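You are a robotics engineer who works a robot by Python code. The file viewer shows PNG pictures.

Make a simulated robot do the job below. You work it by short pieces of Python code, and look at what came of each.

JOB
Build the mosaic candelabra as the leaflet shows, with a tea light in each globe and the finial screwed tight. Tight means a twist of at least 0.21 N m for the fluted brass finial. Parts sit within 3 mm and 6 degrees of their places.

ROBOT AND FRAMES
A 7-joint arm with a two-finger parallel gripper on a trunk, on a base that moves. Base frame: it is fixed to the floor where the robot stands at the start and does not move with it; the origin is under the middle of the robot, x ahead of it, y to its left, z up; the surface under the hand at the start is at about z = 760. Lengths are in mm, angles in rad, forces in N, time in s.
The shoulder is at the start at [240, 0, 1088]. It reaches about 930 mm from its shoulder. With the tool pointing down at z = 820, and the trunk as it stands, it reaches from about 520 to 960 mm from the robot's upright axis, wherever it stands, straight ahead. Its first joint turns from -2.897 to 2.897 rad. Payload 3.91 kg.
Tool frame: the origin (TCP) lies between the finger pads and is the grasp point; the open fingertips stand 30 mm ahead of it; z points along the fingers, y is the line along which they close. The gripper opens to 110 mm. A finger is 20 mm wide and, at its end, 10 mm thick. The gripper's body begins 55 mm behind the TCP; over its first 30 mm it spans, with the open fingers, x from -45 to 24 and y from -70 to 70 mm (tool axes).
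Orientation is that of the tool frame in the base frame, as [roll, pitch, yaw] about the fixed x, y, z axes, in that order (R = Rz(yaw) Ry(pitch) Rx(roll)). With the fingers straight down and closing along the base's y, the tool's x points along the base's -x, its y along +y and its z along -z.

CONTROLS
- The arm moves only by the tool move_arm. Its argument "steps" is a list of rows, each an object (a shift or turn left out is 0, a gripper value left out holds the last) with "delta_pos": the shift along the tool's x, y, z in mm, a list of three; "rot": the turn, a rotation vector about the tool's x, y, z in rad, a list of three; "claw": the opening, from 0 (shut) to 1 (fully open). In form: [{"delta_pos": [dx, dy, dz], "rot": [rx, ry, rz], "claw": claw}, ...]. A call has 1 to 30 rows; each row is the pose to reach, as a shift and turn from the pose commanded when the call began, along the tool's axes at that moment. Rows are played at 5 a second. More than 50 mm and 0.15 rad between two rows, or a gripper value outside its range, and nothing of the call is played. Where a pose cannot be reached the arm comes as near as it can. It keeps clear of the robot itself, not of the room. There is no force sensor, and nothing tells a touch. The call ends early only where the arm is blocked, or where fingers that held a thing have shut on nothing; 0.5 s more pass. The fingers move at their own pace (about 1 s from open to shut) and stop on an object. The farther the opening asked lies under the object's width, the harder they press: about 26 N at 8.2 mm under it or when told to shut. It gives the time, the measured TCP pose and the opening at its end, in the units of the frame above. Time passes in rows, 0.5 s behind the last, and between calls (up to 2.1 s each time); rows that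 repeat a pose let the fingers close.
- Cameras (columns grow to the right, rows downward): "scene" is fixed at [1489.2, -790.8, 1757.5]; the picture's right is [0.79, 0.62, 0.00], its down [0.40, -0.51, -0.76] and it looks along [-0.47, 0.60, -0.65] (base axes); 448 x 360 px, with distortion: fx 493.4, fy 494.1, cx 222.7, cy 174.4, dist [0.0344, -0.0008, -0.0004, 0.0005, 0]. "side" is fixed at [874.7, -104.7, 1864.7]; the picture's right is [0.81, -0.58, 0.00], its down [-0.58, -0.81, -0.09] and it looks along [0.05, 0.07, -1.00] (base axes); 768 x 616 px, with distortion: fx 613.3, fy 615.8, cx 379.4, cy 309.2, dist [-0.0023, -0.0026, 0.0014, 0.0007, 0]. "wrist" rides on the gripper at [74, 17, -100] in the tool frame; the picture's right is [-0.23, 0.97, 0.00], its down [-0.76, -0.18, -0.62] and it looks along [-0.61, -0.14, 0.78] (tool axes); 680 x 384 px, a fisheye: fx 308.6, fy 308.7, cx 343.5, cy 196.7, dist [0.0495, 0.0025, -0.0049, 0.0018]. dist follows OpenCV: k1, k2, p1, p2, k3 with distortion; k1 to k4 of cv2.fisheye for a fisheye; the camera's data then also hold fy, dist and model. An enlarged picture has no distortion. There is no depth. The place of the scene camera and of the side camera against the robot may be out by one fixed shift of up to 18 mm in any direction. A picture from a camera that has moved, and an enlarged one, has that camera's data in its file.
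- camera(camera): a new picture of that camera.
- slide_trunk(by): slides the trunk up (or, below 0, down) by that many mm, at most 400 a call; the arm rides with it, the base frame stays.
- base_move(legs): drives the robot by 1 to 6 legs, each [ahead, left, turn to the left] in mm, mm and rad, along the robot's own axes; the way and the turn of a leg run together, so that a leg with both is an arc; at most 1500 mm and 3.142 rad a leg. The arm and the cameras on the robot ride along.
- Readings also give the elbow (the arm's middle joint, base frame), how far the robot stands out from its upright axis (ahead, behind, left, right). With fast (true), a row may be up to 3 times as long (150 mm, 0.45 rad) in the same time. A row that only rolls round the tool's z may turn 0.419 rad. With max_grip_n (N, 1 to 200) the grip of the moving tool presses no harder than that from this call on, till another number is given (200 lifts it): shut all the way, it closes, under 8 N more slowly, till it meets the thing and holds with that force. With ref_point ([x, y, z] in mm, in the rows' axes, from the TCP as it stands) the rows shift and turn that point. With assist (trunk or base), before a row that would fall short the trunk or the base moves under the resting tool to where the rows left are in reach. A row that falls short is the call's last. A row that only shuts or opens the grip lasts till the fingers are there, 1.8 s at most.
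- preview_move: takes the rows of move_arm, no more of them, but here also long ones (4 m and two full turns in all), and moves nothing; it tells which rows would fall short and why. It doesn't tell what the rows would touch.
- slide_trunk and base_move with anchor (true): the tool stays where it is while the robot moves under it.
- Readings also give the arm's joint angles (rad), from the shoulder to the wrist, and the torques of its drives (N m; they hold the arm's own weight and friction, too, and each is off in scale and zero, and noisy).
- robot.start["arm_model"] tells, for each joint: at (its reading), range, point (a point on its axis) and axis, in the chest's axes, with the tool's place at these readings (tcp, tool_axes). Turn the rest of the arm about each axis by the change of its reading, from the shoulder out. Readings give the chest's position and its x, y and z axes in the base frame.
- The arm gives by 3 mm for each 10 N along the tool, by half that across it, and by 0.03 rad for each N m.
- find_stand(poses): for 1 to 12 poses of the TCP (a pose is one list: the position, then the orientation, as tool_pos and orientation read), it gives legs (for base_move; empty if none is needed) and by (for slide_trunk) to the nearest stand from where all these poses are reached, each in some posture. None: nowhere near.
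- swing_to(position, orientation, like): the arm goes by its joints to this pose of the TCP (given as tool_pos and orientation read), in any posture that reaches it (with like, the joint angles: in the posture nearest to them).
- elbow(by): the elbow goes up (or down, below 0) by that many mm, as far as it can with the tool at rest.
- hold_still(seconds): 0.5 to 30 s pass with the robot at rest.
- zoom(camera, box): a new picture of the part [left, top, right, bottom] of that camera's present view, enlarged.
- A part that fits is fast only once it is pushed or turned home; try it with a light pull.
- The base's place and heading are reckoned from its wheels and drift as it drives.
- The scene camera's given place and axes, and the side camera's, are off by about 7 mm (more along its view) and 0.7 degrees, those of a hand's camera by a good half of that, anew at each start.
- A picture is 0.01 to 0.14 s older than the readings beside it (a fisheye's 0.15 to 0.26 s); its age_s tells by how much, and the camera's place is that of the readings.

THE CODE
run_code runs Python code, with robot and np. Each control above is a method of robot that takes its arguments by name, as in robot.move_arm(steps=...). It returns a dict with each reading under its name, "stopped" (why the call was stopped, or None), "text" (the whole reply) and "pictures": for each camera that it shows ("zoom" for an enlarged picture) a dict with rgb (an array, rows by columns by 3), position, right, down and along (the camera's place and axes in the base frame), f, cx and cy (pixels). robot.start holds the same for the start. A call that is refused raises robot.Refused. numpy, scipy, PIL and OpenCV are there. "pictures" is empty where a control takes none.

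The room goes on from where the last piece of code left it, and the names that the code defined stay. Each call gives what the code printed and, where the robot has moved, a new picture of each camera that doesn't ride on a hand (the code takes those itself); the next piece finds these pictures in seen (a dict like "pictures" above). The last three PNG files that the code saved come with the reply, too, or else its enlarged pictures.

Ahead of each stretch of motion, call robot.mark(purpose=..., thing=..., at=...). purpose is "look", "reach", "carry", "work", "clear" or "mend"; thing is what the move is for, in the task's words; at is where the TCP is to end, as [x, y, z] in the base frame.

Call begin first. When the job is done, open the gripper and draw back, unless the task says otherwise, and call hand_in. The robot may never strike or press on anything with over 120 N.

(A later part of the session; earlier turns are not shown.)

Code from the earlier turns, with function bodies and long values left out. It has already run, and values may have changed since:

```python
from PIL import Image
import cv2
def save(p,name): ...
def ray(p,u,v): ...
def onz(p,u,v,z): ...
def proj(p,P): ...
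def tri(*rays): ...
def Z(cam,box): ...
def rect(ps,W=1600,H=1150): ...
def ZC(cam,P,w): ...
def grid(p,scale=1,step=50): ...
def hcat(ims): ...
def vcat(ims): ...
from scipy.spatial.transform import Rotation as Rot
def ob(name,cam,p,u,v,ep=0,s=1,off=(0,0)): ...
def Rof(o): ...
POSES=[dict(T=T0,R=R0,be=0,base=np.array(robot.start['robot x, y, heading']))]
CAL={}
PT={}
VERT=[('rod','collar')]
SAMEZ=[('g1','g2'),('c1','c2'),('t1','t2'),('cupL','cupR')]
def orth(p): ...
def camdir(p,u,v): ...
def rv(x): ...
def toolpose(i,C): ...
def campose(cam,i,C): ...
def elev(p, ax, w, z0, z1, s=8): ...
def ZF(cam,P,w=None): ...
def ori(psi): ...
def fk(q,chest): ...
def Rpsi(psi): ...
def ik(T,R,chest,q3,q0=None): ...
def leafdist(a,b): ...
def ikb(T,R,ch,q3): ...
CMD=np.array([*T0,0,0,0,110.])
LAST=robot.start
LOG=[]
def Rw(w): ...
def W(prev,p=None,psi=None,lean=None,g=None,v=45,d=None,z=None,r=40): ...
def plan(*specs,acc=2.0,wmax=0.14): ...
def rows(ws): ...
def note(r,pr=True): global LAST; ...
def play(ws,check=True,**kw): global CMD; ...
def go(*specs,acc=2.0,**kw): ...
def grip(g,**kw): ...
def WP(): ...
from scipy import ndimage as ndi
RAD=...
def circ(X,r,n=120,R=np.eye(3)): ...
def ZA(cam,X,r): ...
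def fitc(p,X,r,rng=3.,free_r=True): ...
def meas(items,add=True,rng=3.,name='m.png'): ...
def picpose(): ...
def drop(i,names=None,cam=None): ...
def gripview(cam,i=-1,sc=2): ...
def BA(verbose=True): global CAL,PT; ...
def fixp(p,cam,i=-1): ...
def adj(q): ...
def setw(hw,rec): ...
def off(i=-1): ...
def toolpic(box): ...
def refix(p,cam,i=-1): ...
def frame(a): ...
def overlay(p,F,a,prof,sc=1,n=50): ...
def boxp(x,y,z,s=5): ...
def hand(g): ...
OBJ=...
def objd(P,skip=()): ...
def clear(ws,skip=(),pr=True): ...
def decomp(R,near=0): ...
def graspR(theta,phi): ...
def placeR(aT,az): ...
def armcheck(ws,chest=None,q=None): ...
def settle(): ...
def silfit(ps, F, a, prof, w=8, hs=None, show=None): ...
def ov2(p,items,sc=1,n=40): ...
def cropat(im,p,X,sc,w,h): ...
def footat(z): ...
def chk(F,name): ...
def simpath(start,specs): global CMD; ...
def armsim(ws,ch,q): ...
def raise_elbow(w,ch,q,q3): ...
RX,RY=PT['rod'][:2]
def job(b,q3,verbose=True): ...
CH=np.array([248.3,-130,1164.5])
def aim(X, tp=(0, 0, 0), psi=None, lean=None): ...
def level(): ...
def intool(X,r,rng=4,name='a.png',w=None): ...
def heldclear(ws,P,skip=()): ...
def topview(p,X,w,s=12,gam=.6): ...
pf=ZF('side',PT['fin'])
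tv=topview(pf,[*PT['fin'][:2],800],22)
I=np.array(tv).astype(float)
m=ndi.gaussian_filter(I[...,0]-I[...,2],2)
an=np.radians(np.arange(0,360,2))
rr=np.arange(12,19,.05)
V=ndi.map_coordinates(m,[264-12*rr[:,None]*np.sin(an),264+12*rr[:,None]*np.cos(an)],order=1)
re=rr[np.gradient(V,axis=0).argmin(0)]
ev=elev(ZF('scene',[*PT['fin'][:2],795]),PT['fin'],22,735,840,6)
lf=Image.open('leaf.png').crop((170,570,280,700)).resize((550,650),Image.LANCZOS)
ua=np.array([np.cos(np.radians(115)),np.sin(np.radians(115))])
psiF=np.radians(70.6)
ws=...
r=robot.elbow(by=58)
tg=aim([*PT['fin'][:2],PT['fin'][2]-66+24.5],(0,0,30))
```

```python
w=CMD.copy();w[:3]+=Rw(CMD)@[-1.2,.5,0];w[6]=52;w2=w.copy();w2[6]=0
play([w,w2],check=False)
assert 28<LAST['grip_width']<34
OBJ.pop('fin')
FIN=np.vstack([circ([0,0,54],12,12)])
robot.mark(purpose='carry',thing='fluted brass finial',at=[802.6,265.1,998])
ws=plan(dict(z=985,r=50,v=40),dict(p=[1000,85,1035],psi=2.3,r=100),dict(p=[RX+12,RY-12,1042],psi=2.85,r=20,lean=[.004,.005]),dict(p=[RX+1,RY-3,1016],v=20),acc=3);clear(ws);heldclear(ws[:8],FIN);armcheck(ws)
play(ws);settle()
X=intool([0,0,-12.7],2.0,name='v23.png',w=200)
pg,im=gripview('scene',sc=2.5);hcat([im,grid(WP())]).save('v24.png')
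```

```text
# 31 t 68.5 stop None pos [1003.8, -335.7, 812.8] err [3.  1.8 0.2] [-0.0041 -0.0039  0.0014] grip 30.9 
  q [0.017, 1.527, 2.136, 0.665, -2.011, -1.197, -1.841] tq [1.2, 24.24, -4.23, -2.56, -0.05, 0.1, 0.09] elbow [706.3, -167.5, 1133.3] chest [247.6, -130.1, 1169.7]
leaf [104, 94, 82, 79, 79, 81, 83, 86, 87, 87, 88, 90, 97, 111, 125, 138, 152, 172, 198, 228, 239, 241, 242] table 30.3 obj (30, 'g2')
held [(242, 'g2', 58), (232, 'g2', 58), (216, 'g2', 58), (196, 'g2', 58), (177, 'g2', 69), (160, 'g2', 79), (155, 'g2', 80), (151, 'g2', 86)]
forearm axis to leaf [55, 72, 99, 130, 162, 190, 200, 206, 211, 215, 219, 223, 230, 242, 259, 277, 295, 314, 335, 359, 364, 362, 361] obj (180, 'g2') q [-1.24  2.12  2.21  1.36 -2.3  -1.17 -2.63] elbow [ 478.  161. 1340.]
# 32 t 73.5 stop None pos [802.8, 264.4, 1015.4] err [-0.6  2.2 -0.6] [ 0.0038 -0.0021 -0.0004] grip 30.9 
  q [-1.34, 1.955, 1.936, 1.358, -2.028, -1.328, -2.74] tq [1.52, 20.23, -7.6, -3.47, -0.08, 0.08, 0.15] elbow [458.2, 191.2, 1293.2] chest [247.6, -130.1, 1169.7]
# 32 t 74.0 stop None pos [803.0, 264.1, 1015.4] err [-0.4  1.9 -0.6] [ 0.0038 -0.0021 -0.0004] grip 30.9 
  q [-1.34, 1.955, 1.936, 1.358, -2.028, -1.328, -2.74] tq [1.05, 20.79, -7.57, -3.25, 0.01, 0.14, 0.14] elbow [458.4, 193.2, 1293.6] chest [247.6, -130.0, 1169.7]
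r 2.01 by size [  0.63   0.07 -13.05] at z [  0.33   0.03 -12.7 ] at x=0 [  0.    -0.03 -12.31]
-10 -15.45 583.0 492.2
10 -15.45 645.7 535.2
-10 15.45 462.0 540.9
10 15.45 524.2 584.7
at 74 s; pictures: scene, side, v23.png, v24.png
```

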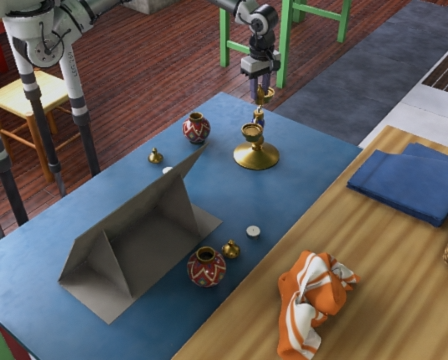

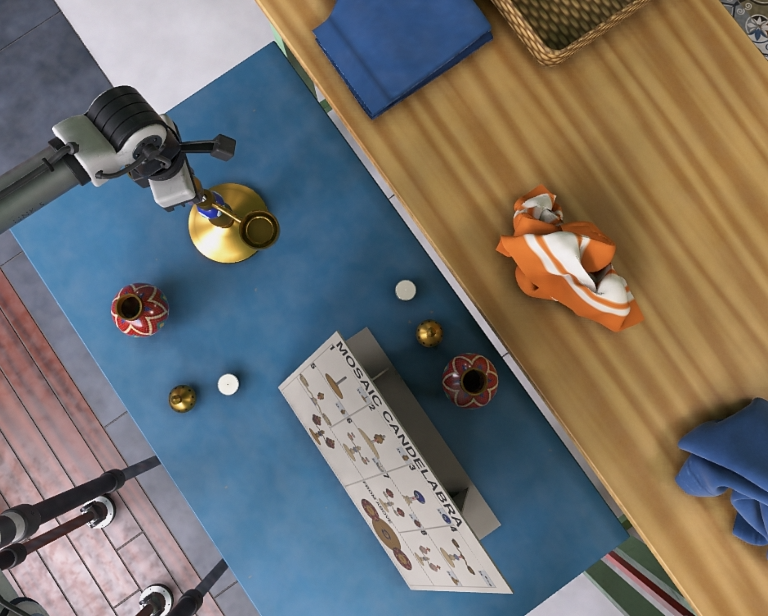

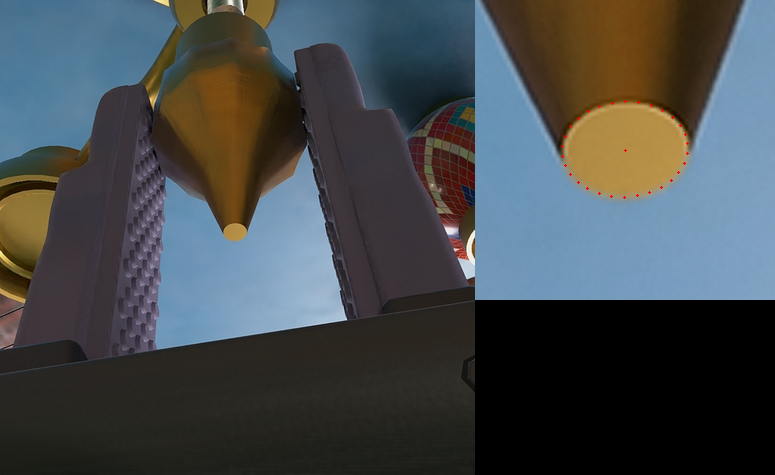

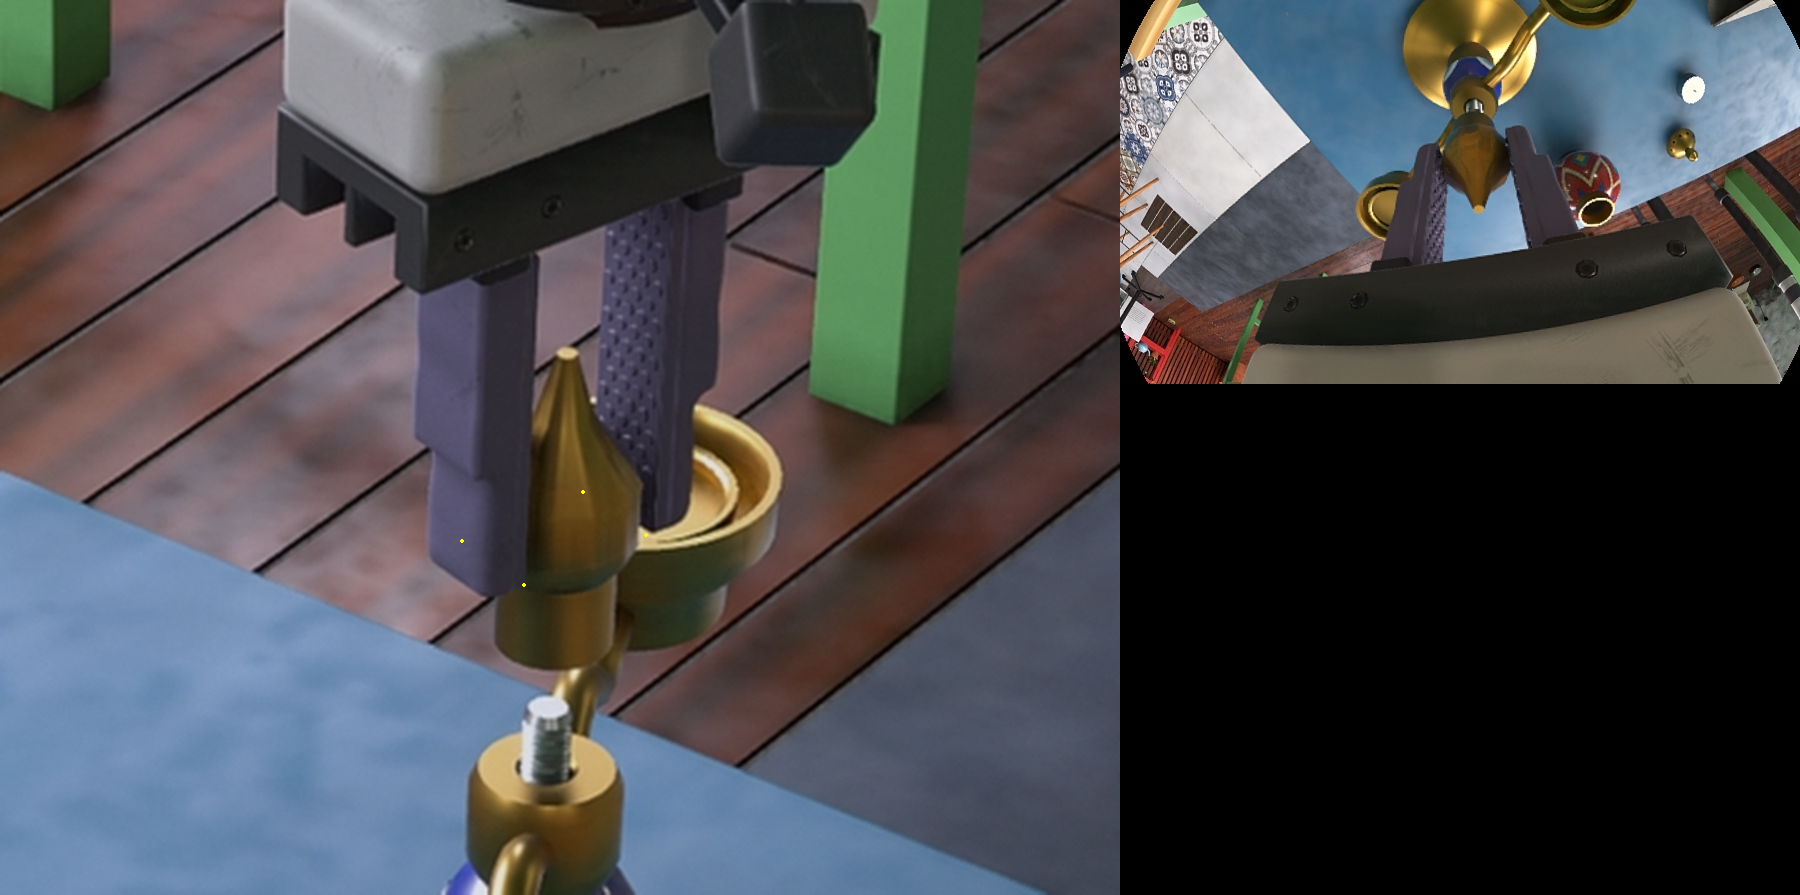

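```python
i=len(POSES)-1
PT['hubtop']=PT['collar']+[0,0,132];RAD['hubtop']=14;PT['rod2']=PT['rod'].copy();RAD['rod2']=4;RAD['g1']=RAD['g2']=22.5;RAD['t1']=RAD['t2']=19
VERT.append(('hubtop','rod2'));SAMEZ.append(('rod','rod2'))
meas([('wrist','hubtop'),('scene','hubtop'),('scene','rod2'),('wrist','t1'),('wrist','g1')],rng=2,name='m9.png')
ob((.33,0,-12.7),'scene',pg,568,353,i,2.5)
BA();print(off())
l=level();tgF=aim(PT['rod2'],(.3,0,53.3),lean=l);print(l,tgF,CMD)
```

```text
cost 26.78786643544594
c1 side 0 [-0.58  0.2  -0.22]
c1 wrist 0 [0.32 0.68 0.36]
(-10.0, 55.8, 30) scene 0 [ 0.54 -0.04  0.  ]
scene [12.7 -7.   9.2] [-0.0014  0.0069 -0.0019]
side [  4.2 -10.4   8.8] [ 0.0081 -0.0012  0.0063]
wrist [ 4.5 -7.  -2. ] [-0.0012 -0.001  -0.    ]
('k', 'scene') [-0.0006 -0.      0.    ] []
('k', 'side') [ 0.0004 -0.0003 -0.0002] []
('k', 'wrist') [0.0005 0.0002 0.0001] []
('p', 29) [ 0.1 -0.2 -0. ] [-0.0002 -0.0002  0.0005]
('p', 32) [ 0.2  0.5 -0.1] [-0.0005  0.0011 -0.0001]
('b', 1) [-0.6788  0.0323  0.0017] []
{'rod': [802.6, 265.0, 945.9], 'collar': [802.6, 265.0, 799.6], 'bal': [852.3, 31.4, 829.2], 'bead': [1001.1, 56.9, 797.5], 't2': [995.4, -25.1, 775.4], 'g2': [991.5, -219.5, 859.3], 'c2': [986.0, -113.0, 810.3], 'fin': [1003.3, -334.4, 825.3], 'g1': [593.0, 211.5, 859.3], 'c1': [557.5, 46.9, 810.3], 'hub': [621.7, -164.5, 783.5], 'cupL': [621.7, -59.4, 791.4], 'cupR': [621.7, -269.6, 791.4], 't1': [639.9, 19.9, 775.5], 'baltop': [802.7, 265.0, 869.7], 'beadtop': [802.7, 265.0, 906.3], 'hubtop': [802.8, 265.0, 931.4], 'rod2': [802.8, 265.0, 945.9]}
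[-1.41721424  3.79572107 -0.6562944 ]
[-0.00327021  0.00096615] [803.88823658 261.25259516 999.88465318] [ 803.44891028  262.22684953 1016.            2.85          0.004         0.005         0.        ]
at 74 s; pictures: m9.png
```

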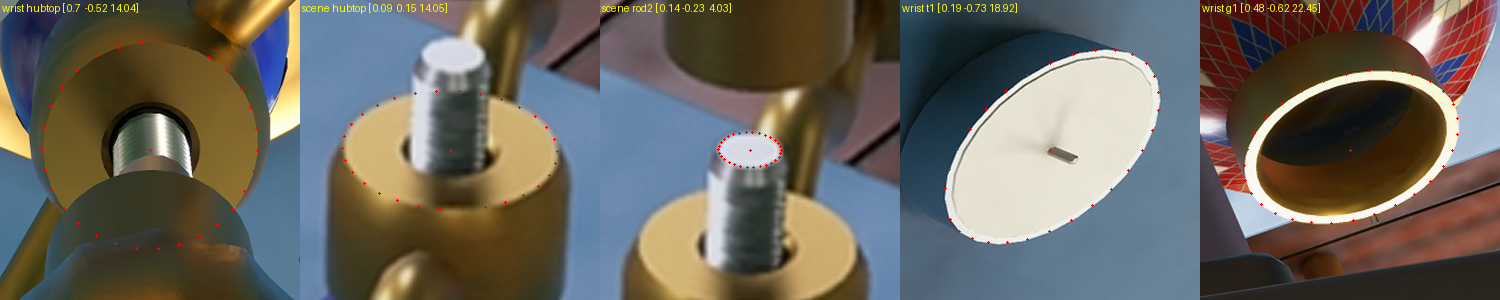

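```python
LS=np.array([.001,.003]);tgF=aim(PT['rod2'],(.3,0,53.3),lean=LS);tgF[1]+=.3
go(dict(p=tgF+[0,0,4],lean=LS,v=7,r=2),dict(p=tgF-[0,0,6],v=4));settle()
def finstate(name,zguess=None):
    T,R=toolpose(len(POSES)-1,CAL);X=np.array([*PT['rod2'][:2],zguess or T[2]+12.7])
    p=ZF('scene',[RX,RY,965],70);c,x,t=fitc(p,X,2.0,2.5,False);o,d=ray(p,*c)
    Y,e=tri((o,d),(PT['rod2'],np.array([0,0,1.])));print('tip z',Y[2].round(2),'gap',(Y[2]-66-PT['hubtop'][2]).round(2),'lateral',np.round(2*e[0],2))
    ps=ZF('side',[*OBJ['cupA'][0],939]);c,x,t2=fitc(ps,[*OBJ['cupA'][0],939.3],31.5,12);C=onz(ps,*c,939.3);v=PT['rod2'][:2]-C[:2];print('cupA',C.round(1),'arm az',np.degrees(np.arctan2(v[1],v[0])).round(1))
    hcat([cropat(grid(p,2.5),p,[RX,RY,960],2.5,500,640),grid(toolpic([270,50,450,230]),.94),vcat([t,t2])]).save(name)
finstate('v25.png')
```

```text
7 rows
# 33 t 75.6 stop None pos [804.1, 264.7, 993.6] err [ 0.1  3.4 -0.3] [-0.0028 -0.0035  0.0006] grip 30.9 
  q [-1.339, 1.918, 1.946, 1.363, -2.004, -1.3, -2.749] tq [0.95, 20.74, -7.67, -2.94, 0.09, 0.24, 0.07] elbow [461.6, 195.8, 1279.2] chest [247.6, -130.1, 1169.7]
# 33 t 76.1 stop None pos [804.2, 264.7, 993.7] err [ 0.2  3.4 -0.2] [-0.0028 -0.0035  0.0006] grip 30.9 
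  q [-1.339, 1.918, 1.946, 1.363, -2.004, -1.3, -2.749] tq [1.13, 21.03, -7.72, -3.25, 0.0, 0.19, 0.11] elbow [461.6, 195.8, 1279.2] chest [247.6, -130.1, 1169.7]
tip z 1005.65 gap 8.23 lateral 0.46
cupA [847.2 169.9 939.3] arm az 115.0
at 76 s; pictures: scene, side, v25.png
```

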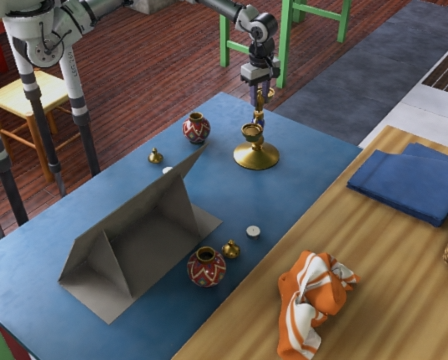

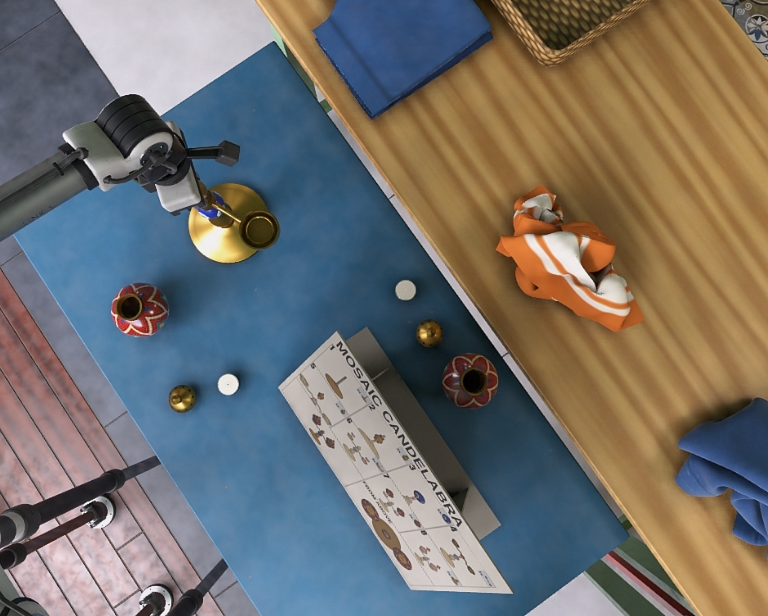

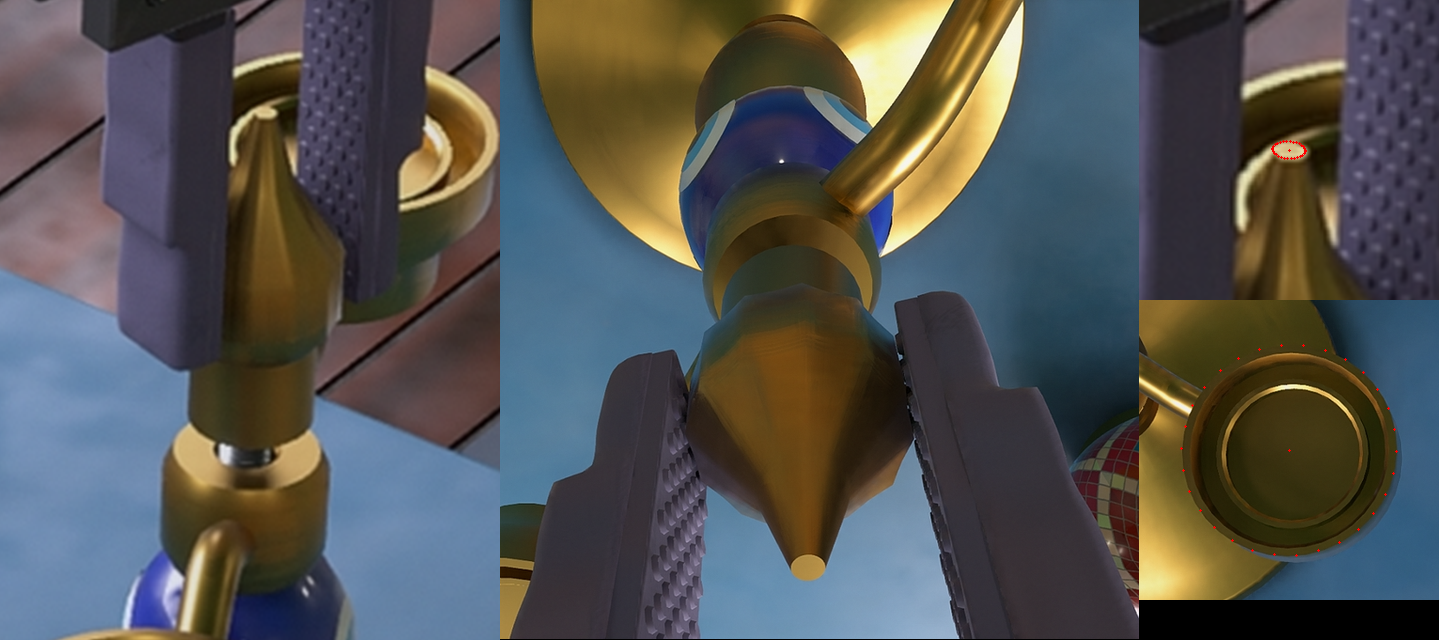

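```python
go(dict(d=[0,-.3,-5.5],v=3));settle();finstate('v26.png')
```

```text
4 rows
# 34 t 77.0 stop None pos [803.7, 263.8, 990.3] err [-0.3  2.8  1.9] [-0.0007 -0.0041  0.0006] grip 30.9 
  q [-1.339, 1.915, 1.948, 1.367, -1.998, -1.295, -2.752] tq [2.44, 16.66, -6.29, -1.68, -0.17, 0.44, 0.07] elbow [457.5, 197.4, 1281.4] chest [247.0, -130.2, 1169.9]
# 34 t 77.5 stop None pos [803.7, 263.8, 990.3] err [-0.3  2.8  1.9] [-0.0007 -0.0041  0.0006] grip 30.9 
  q [-1.339, 1.915, 1.948, 1.367, -1.998, -1.295, -2.752] tq [2.31, 17.28, -6.25, -1.59, -0.32, 0.45, 0.1] elbow [457.5, 197.4, 1281.4] chest [247.0, -130.2, 1169.8]
tip z 1003.55 gap 6.12 lateral 0.05
cupA [847.2 169.9 939.3] arm az 115.0
at 78 s; pictures: scene, side, v26.png
```

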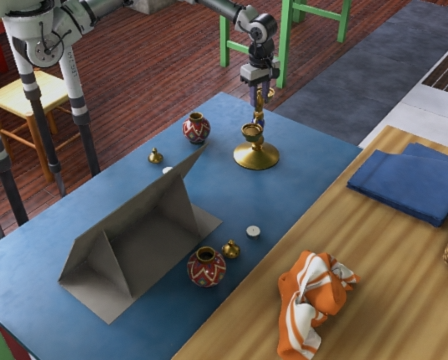

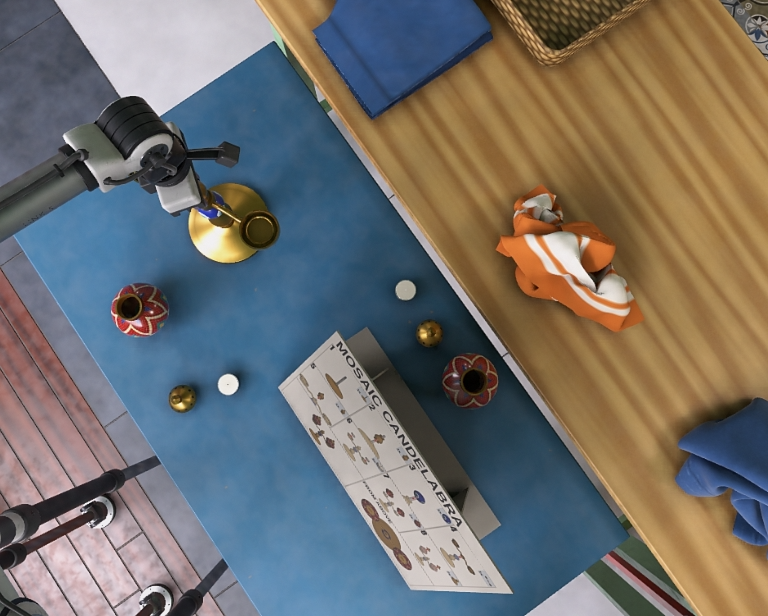

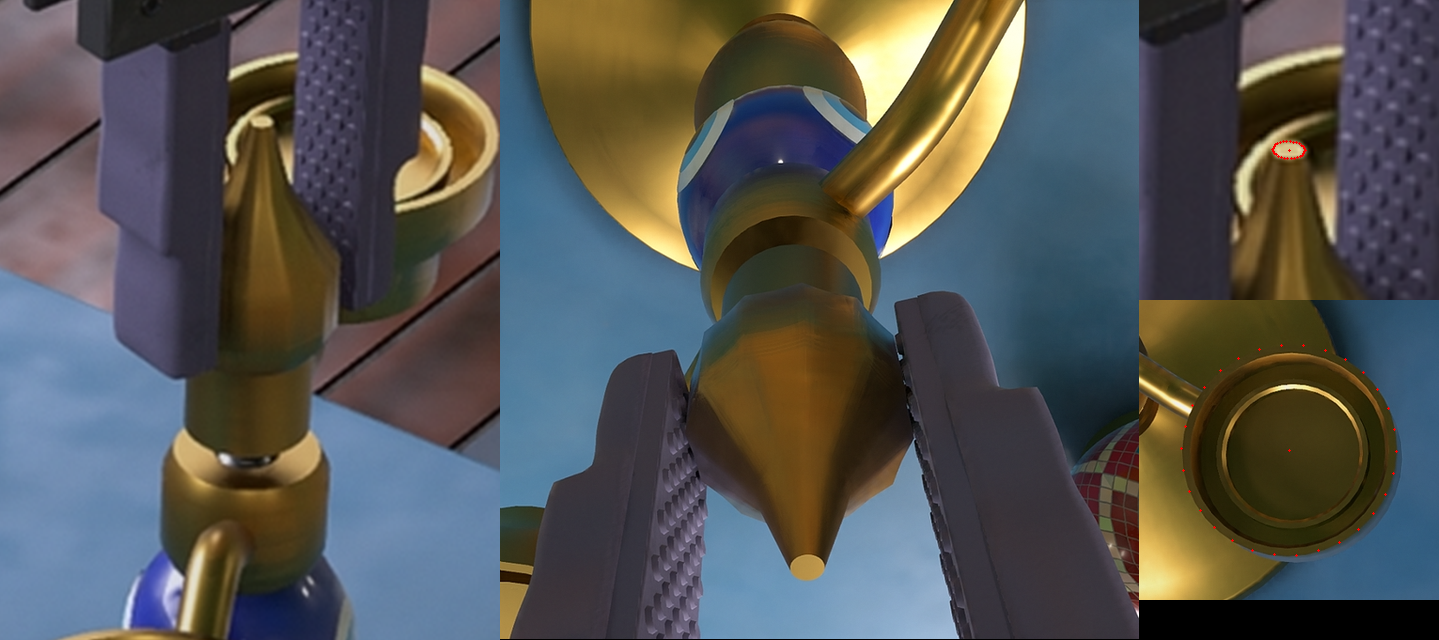

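```python
robot.mark(purpose='work',thing='fluted brass finial',at=[802.8,265,985])
def turn(dpsi,dz=0,wmax=.36,acc=2,**kw):
    ws=plan(dict(psi=CMD[3]+dpsi,d=[0,0,dz]),wmax=wmax,acc=acc);return play(ws,**kw)
try: turn(-np.pi,-1.0)
except robot.Refused as e: print('refused',e);turn(-np.pi)
settle();finstate('v27.png')
```

```text
# 35 t 80.1 stop None pos [803.8, 263.7, 990.7] err [-0.2  2.7  3.3] [-0.0032 -0.0013  0.004 ] grip 30.9 
  q [-1.386, 1.745, 1.721, 1.365, -1.775, -1.463, 0.333] tq [2.62, 16.94, -6.6, -0.49, -0.23, 0.36, 0.13] elbow [446.8, 214.3, 1226.3] chest [247.0, -130.2, 1169.8]
# 35 t 80.6 stop None pos [803.8, 263.7, 990.7] err [-0.2  2.7  3.3] [-0.0032 -0.0013  0.004 ] grip 30.9 
  q [-1.386, 1.745, 1.721, 1.365, -1.775, -1.463, 0.333] tq [2.39, 17.15, -6.51, -0.26, -0.21, 0.51, 0.14] elbow [446.8, 214.3, 1226.3] chest [247.0, -130.2, 1169.8]
tip z 1002.82 gap 5.39 lateral 0.02
cupA [847.2 169.9 939.3] arm az 115.0
at 81 s; pictures: scene, side, v27.png
```

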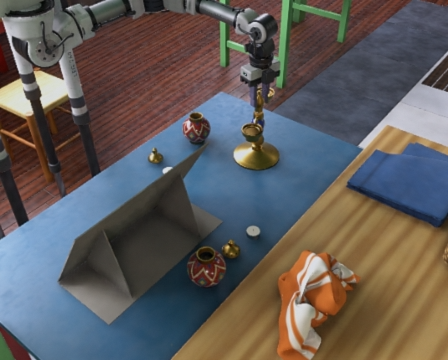

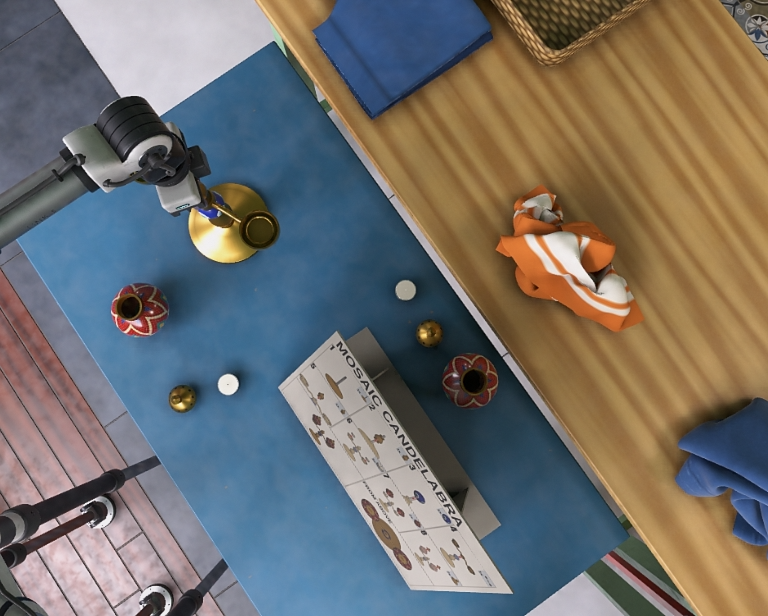

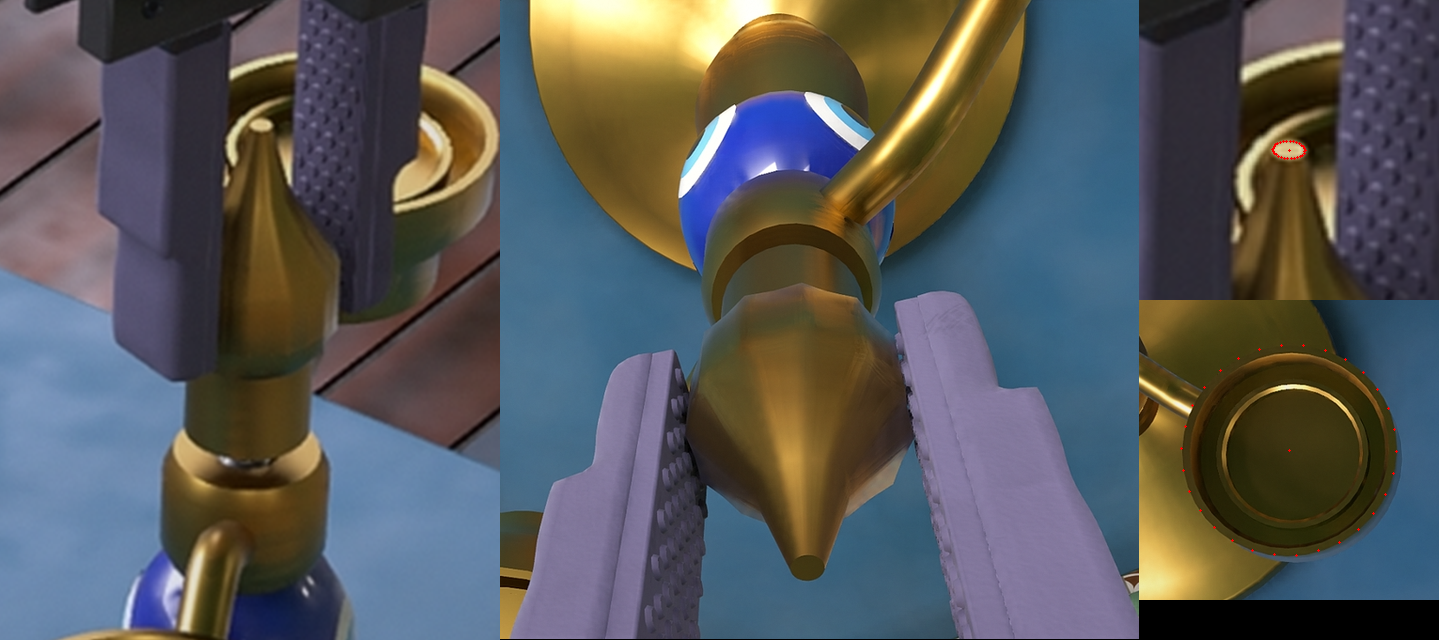

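```python
ST=11*np.pi/6
turn(-5*np.pi/6,0)
def windback(a=ST):
    grip(43);turn(a,0,wmax=.41,acc=1.5);grip(0)
windback();finstate('v28.png')
turn(-ST,-2.2,wmax=.4);settle();finstate('v29.png',1000.8)
```

```text
# 36 t 82.9 stop None pos [802.7, 263.4, 989.2] err [-1.3  2.4  1.8] [ 0.0006 -0.0026  0.006 ] grip 30.9 
  q [-1.395, 1.662, 1.618, 1.367, -1.667, -1.543, 2.934] tq [2.38, 17.22, -7.01, 0.32, -0.24, 0.31, 0.16] elbow [444.0, 216.2, 1200.3] chest [247.1, -130.2, 1169.8]
# 37 t 83.4 stop None pos [805.2, 263.4, 986.6] err [ 1.2  2.4 -0.8] [ 0.0006 -0.0026  0.006 ] grip 42.8 
  q [-1.393, 1.658, 1.621, 1.368, -1.665, -1.541, 2.932] tq [0.86, 20.3, -8.24, -0.08, 0.1, 0.23, 0.06] elbow [444.7, 217.2, 1197.7] chest [247.8, -130.1, 1169.5]
Traceback (most recent call last):
  File "code53", line 6, in <module>
    windback();finstate('v28.png')
    ~~~~~~~~^^
  File "code53", line 5, in windback
    grip(43);turn(a,0,wmax=.41,acc=1.5);grip(0)
             ~~~~^^^^^^^^^^^^^^^^^^^^^^
  File "code52", line 4, in turn
    ws=plan(dict(psi=CMD[3]+dpsi,d=[0,0,dz]),wmax=wmax,acc=acc);return play(ws,**kw)
                                                                       ~~~~^^^^^^^^^
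  File "code13", line 49, in play
    if 'every row' not in t:raise Exception(t)
                            ^^^^^^^^^^^^^^^^^^
Exception: would fall short: row 9, 10, 11, 12, 13, 14, 15, 16 (row 9: joint 7 at its end (1 is at the shoulder); short by 0.0 mm and 2.932 rad; another posture of the arm reaches the last pose; with assist the robot looks for a place from which the rows are in reach)
at 83 s; pictures: scene, side
```

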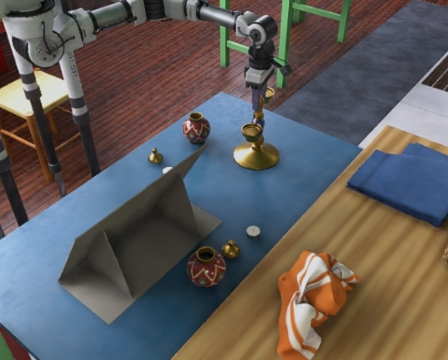

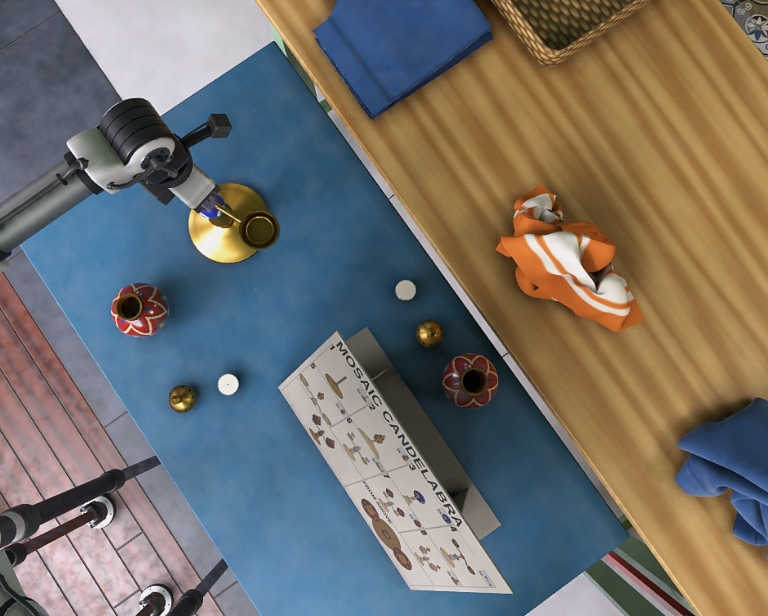

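```python
def rows(ws):
    R=Rw(CMD);out=[];prev=np.zeros(3)
    for w in ws:
        v=Rot.from_matrix(R.T@Rw(w)).as_rotvec();n=np.linalg.norm(v)
        if n>1e-6:
            v2=v*(1-2*np.pi/n)
            if np.linalg.norm(v2-prev)<np.linalg.norm(v-prev):v=v2
        prev=v;out.append(dict(delta_pos=(R.T@(w[:3]-CMD[:3])).tolist(),rot=v.tolist(),claw=float(np.clip(w[6]/110,0,1))))
    return out
X=intool([0,0,-15.8],2.0,name='v28.png',w=120);print(Rw(CMD)@X)
ws=plan(dict(psi=CMD[3]+ST,d=[-.6,.3,0]),wmax=.41,acc=1.5);print(robot.preview_move(steps=rows(ws))['text'])
play(ws);grip(0)
turn(-ST,-2.2,wmax=.4);settle();finstate('v29.png',1000.8)
```

```text
r 1.99 by size [  1.21  -0.   -13.98] at z [  2.78   0.24 -15.8 ] at x=0 [  0.    -0.19 -12.58]
[ 2.80705388  0.38731611 15.79204513]
every row is in reach
# 38 t 87.1 stop None pos [803.6, 263.2, 985.7] err [ 0.2  1.9 -1.7] [-0.0043 -0.0051 -0.0004] grip 42.8 
  q [-1.342, 1.908, 1.948, 1.372, -1.995, -1.29, -2.752] tq [1.87, 19.98, -6.97, -3.07, 0.09, 0.09, 0.06] elbow [456.6, 202.9, 1275.6] chest [247.5, -130.0, 1169.7]
# 39 t 88.1 stop None pos [804.1, 263.4, 987.4] err [0.7 2.1 0. ] [-0.0016 -0.0028  0.0006] grip 30.9 
  q [-1.34, 1.908, 1.948, 1.37, -1.993, -1.292, -2.754] tq [1.71, 19.69, -7.31, -1.86, -0.46, -0.18, 0.13] elbow [456.2, 196.3, 1279.3] chest [247.6, -129.9, 1169.7]
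# 40 t 92.0 stop None pos [804.1, 264.1, 985.9] err [0.7 2.8 0.7] [ 0.002  -0.0043  0.001 ] grip 30.9 
  q [-1.396, 1.66, 1.625, 1.37, -1.669, -1.534, 2.937] tq [2.44, 17.76, -7.72, 1.28, -0.9, -0.08, 0.2] elbow [444.6, 219.7, 1199.5] chest [247.5, -129.9, 1169.5]
# 40 t 92.5 stop None pos [804.1, 264.1, 985.9] err [0.7 2.8 0.7] [ 0.0008 -0.0036 -0.001 ] grip 30.9 
  q [-1.396, 1.66, 1.625, 1.37, -1.667, -1.534, 2.939] tq [2.54, 18.51, -7.41, 1.57, -0.88, -0.06, 0.13] elbow [444.6, 219.7, 1199.5] chest [247.5, -129.9, 1169.5]
tip z 1003.6 gap 6.18 lateral 0.13
cupA [847.2 169.8 939.3] arm az 115.0
at 92 s; pictures: scene, side, v28.png, v29.png
```

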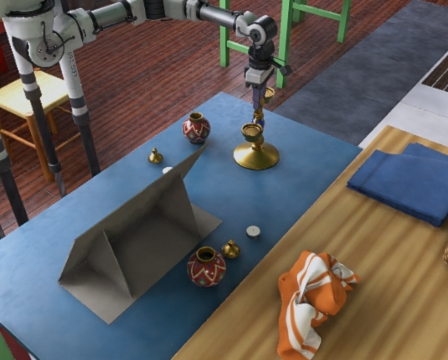

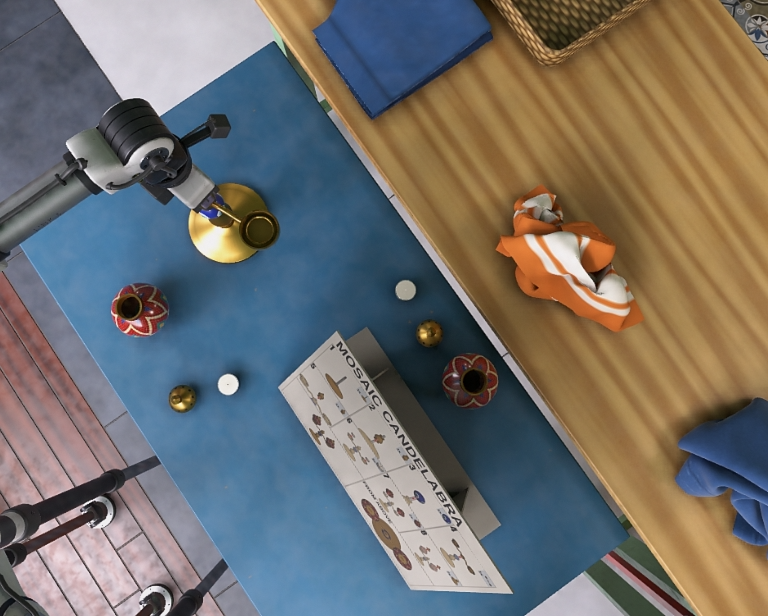

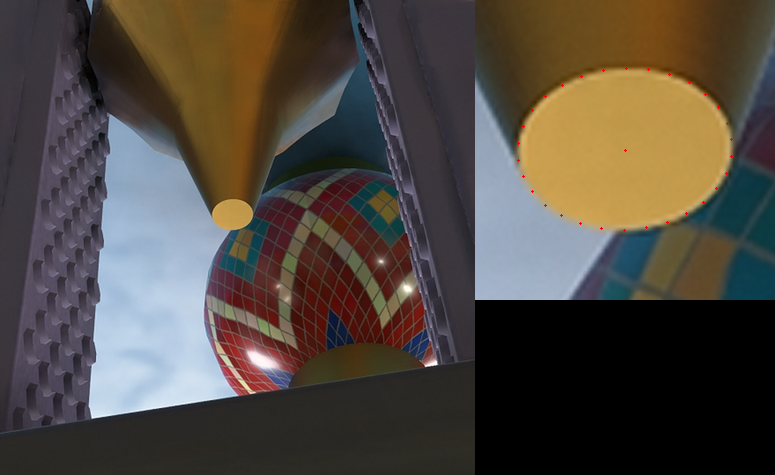

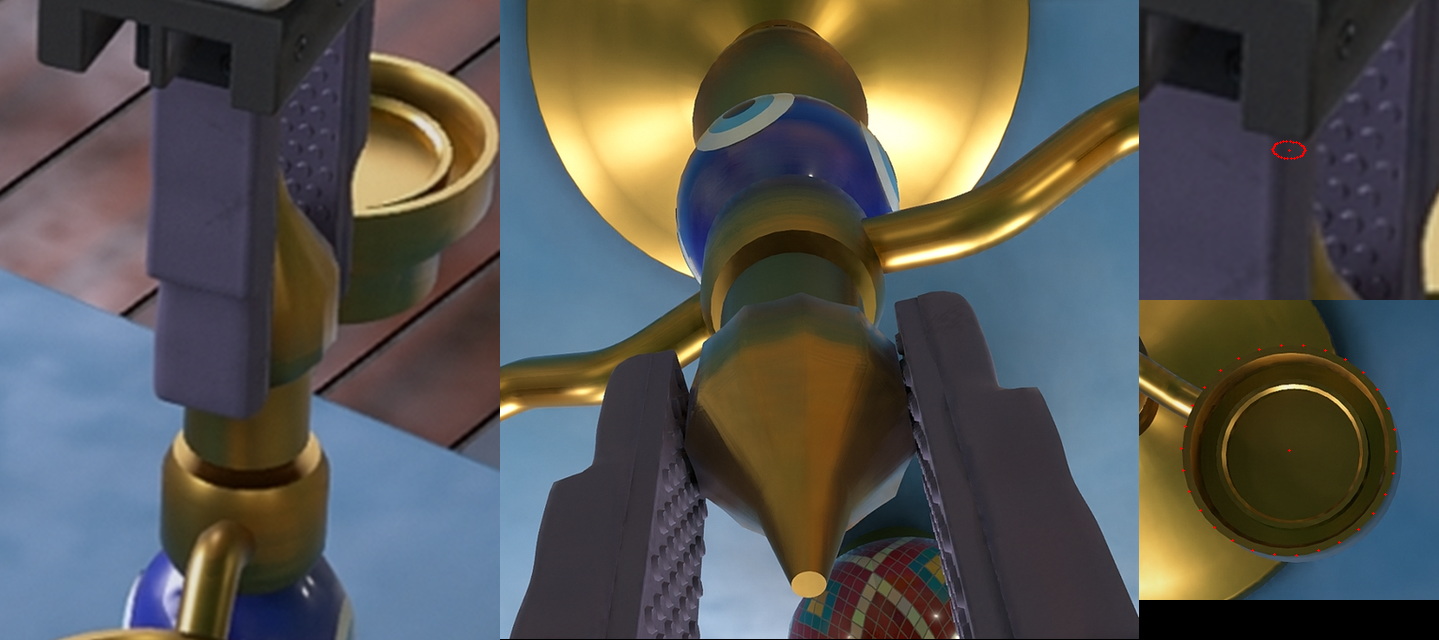

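```python
def windback(a=ST,dz=0):
    grip(43);turn(a,dz,wmax=.41,acc=1.5);grip(0)
windback(dz=1.2);finstate('v30.png',1000.8)
turn(-ST,-2.0,wmax=.4)
windback(dz=.7);settle();finstate('v31.png',999.4)
```

```text
# 41 t 93.4 stop None pos [803.3, 261.8, 983.4] err [-0.1  0.5 -1.8] [-0.0013 -0.0041 -0.001 ] grip 43.1 
  q [-1.396, 1.656, 1.627, 1.374, -1.665, -1.532, 2.937] tq [0.92, 20.25, -8.4, -0.36, 0.05, 0.15, 0.07] elbow [444.5, 220.9, 1198.5] chest [247.6, -130.2, 1169.5]
# 42 t 97.0 stop None pos [803.9, 263.2, 986.1] err [ 0.5  1.9 -0.3] [-0.0013 -0.0019  0.0026] grip 43.1 
  q [-1.339, 1.904, 1.946, 1.367, -1.99, -1.297, -2.758] tq [0.81, 19.86, -7.48, -3.06, -0.05, 0.2, 0.11] elbow [457.1, 197.9, 1274.5] chest [247.6, -130.2, 1169.3]
# 43 t 98.1 stop None pos [804.0, 264.1, 986.3] err [ 0.6  2.8 -0.1] [-0.0013 -0.0019  0.0036] grip 30.9 
  q [-1.339, 1.904, 1.944, 1.365, -1.99, -1.297, -2.759] tq [1.58, 19.9, -7.28, -2.13, -0.36, -0.1, 0.12] elbow [457.1, 197.9, 1274.5] chest [247.6, -130.0, 1169.3]
tip z 1000.87 gap 3.44 lateral 0.08
cupA [847.2 169.8 939.3] arm az 115.0
# 44 t 101.9 stop None pos [804.4, 265.0, 983.9] err [ 1.   3.7 -0.5] [-0.0026 -0.0034 -0.004 ] grip 30.9 
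  q [-1.393, 1.662, 1.632, 1.365, -1.674, -1.531, 2.946] tq [1.12, 19.14, -7.26, -0.19, 0.1, 0.04, 0.12] elbow [446.7, 217.6, 1200.6] chest [247.4, -130.2, 1169.8]
# 45 t 102.6 stop None pos [804.6, 264.1, 983.8] err [ 1.2  2.8 -0.6] [-0.0011 -0.0051 -0.    ] grip 43.0 
  q [-1.393, 1.66, 1.632, 1.365, -1.672, -1.529, 2.941] tq [0.75, 20.25, -8.51, -0.18, 0.04, 0.2, 0.06] elbow [446.7, 217.6, 1200.6] chest [247.6, -130.1, 1169.6]
# 46 t 106.2 stop None pos [802.2, 262.9, 984.4] err [-1.2  1.6 -0.7] [ 0.0023 -0.0009  0.0046] grip 43.0 
  q [-1.347, 1.887, 1.923, 1.374, -1.962, -1.307, -2.77] tq [0.45, 20.57, -7.56, -2.85, -0.04, 0.05, 0.12] elbow [457.4, 198.4, 1268.1] chest [247.6, -130.1, 1169.4]
# 47 t 107.1 stop None pos [803.8, 262.5, 985.0] err [ 0.4  1.2 -0.1] [ 0.0043 -0.0014  0.0066] grip 30.8 
  q [-1.344, 1.899, 1.941, 1.374, -1.976, -1.295, -2.768] tq [1.54, 19.22, -7.37, -2.15, -0.4, -0.22, 0.17] elbow [456.3, 196.8, 1272.0] chest [247.6, -130.0, 1169.7]
# 47 t 107.6 stop None pos [803.8, 262.5, 985.0] err [ 0.4  1.2 -0.1] [ 0.0043 -0.0014  0.0066] grip 30.8 
  q [-1.344, 1.899, 1.941, 1.374, -1.976, -1.295, -2.768] tq [1.52, 19.39, -7.5, -1.88, -0.45, -0.09, 0.17] elbow [456.3, 196.8, 1272.0] chest [247.6, -130.0, 1169.7]
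tip z 999.54 gap 2.11 lateral 0.1
cupA [847.2 169.8 939.3] arm az 115.0
at 108 s; pictures: scene, side, v30.png, v31.png
```

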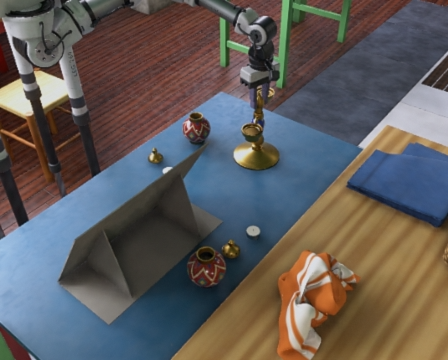

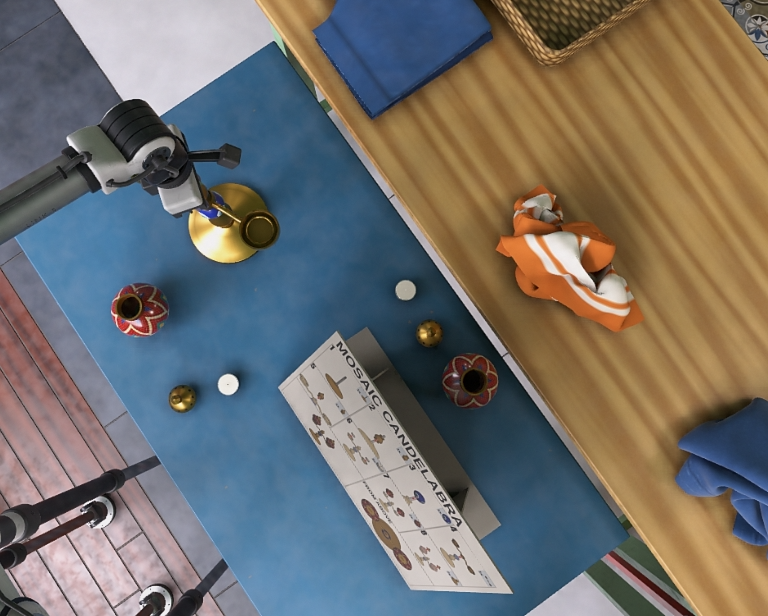

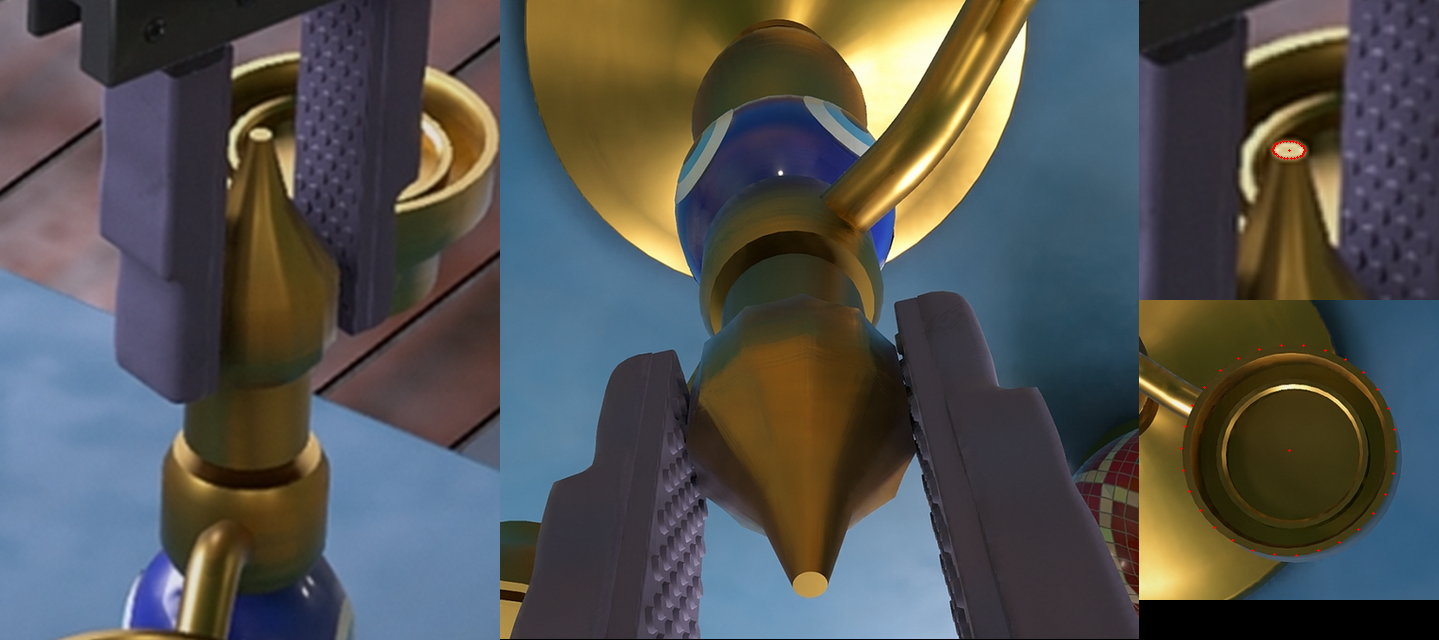

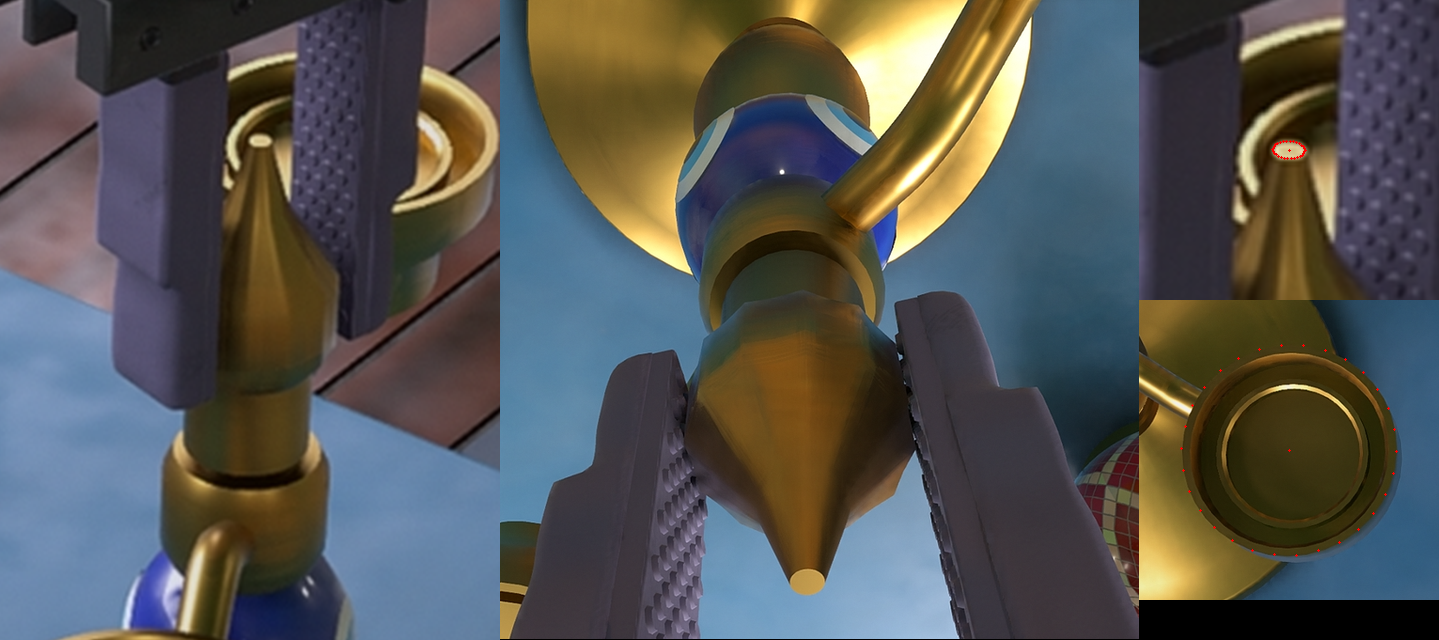

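```python
turn(-ST,-2.2,wmax=.4)
assert abs(LAST['joint torques'][6]-.12)<.15
windback(dz=.8);settle();finstate('v32.png',998.2)
tq7=[l['joint torques'][6] for l in LOG];print(np.mean(tq7),np.std(tq7))
```

```text
# 48 t 111.4 stop None pos [804.0, 263.4, 983.8] err [0.6 2.1 0.9] [ 0.0023 -0.0012 -0.003 ] grip 30.8 
  q [-1.396, 1.649, 1.621, 1.37, -1.656, -1.538, 2.943] tq [1.89, 18.5, -7.94, -0.08, -0.23, 0.13, 0.14] elbow [443.9, 219.3, 1199.5] chest [247.4, -130.2, 1169.7]
# 49 t 112.1 stop None pos [804.3, 262.9, 982.2] err [ 0.9  1.6 -0.7] [ 0.0003 -0.0017 -0.005 ] grip 42.9 
  q [-1.395, 1.648, 1.621, 1.37, -1.656, -1.538, 2.941] tq [0.81, 20.48, -8.37, -0.38, 0.08, 0.17, 0.08] elbow [447.9, 215.8, 1197.2] chest [247.6, -130.2, 1169.7]
# 50 t 115.7 stop None pos [804.0, 263.4, 982.6] err [ 0.6  2.1 -1.1] [-0.0004 -0.0032  0.0036] grip 42.9 
  q [-1.346, 1.883, 1.925, 1.37, -1.96, -1.306, -2.772] tq [1.16, 20.22, -7.44, -2.8, 0.1, 0.18, 0.15] elbow [458.6, 200.7, 1270.1] chest [247.6, -130.1, 1169.7]
# 51 t 116.7 stop None pos [804.4, 262.6, 981.4] err [ 1.   1.3 -2.3] [-0.0004 -0.0032  0.0016] grip 30.7 
  q [-1.346, 1.883, 1.925, 1.37, -1.958, -1.306, -2.77] tq [1.11, 19.53, -7.24, -2.2, -0.48, -0.56, 0.17] elbow [458.6, 200.7, 1270.1] chest [247.8, -129.9, 1169.7]
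# 51 t 117.2 stop None pos [804.4, 262.6, 981.4] err [ 1.   1.3 -2.3] [-0.0004 -0.0032  0.0016] grip 30.7 
  q [-1.346, 1.883, 1.925, 1.37, -1.958, -1.306, -2.77] tq [1.12, 19.95, -7.03, -1.7, -0.27, -0.32, 0.03] elbow [458.6, 200.7, 1270.1] chest [247.7, -130.0, 1169.7]
tip z 998.19 gap 0.76 lateral 0.15
cupA [847.2 169.8 939.3] arm az 115.0
0.11098591549295776 0.034971011318127146
at 117 s; pictures: scene, side, v32.png
```

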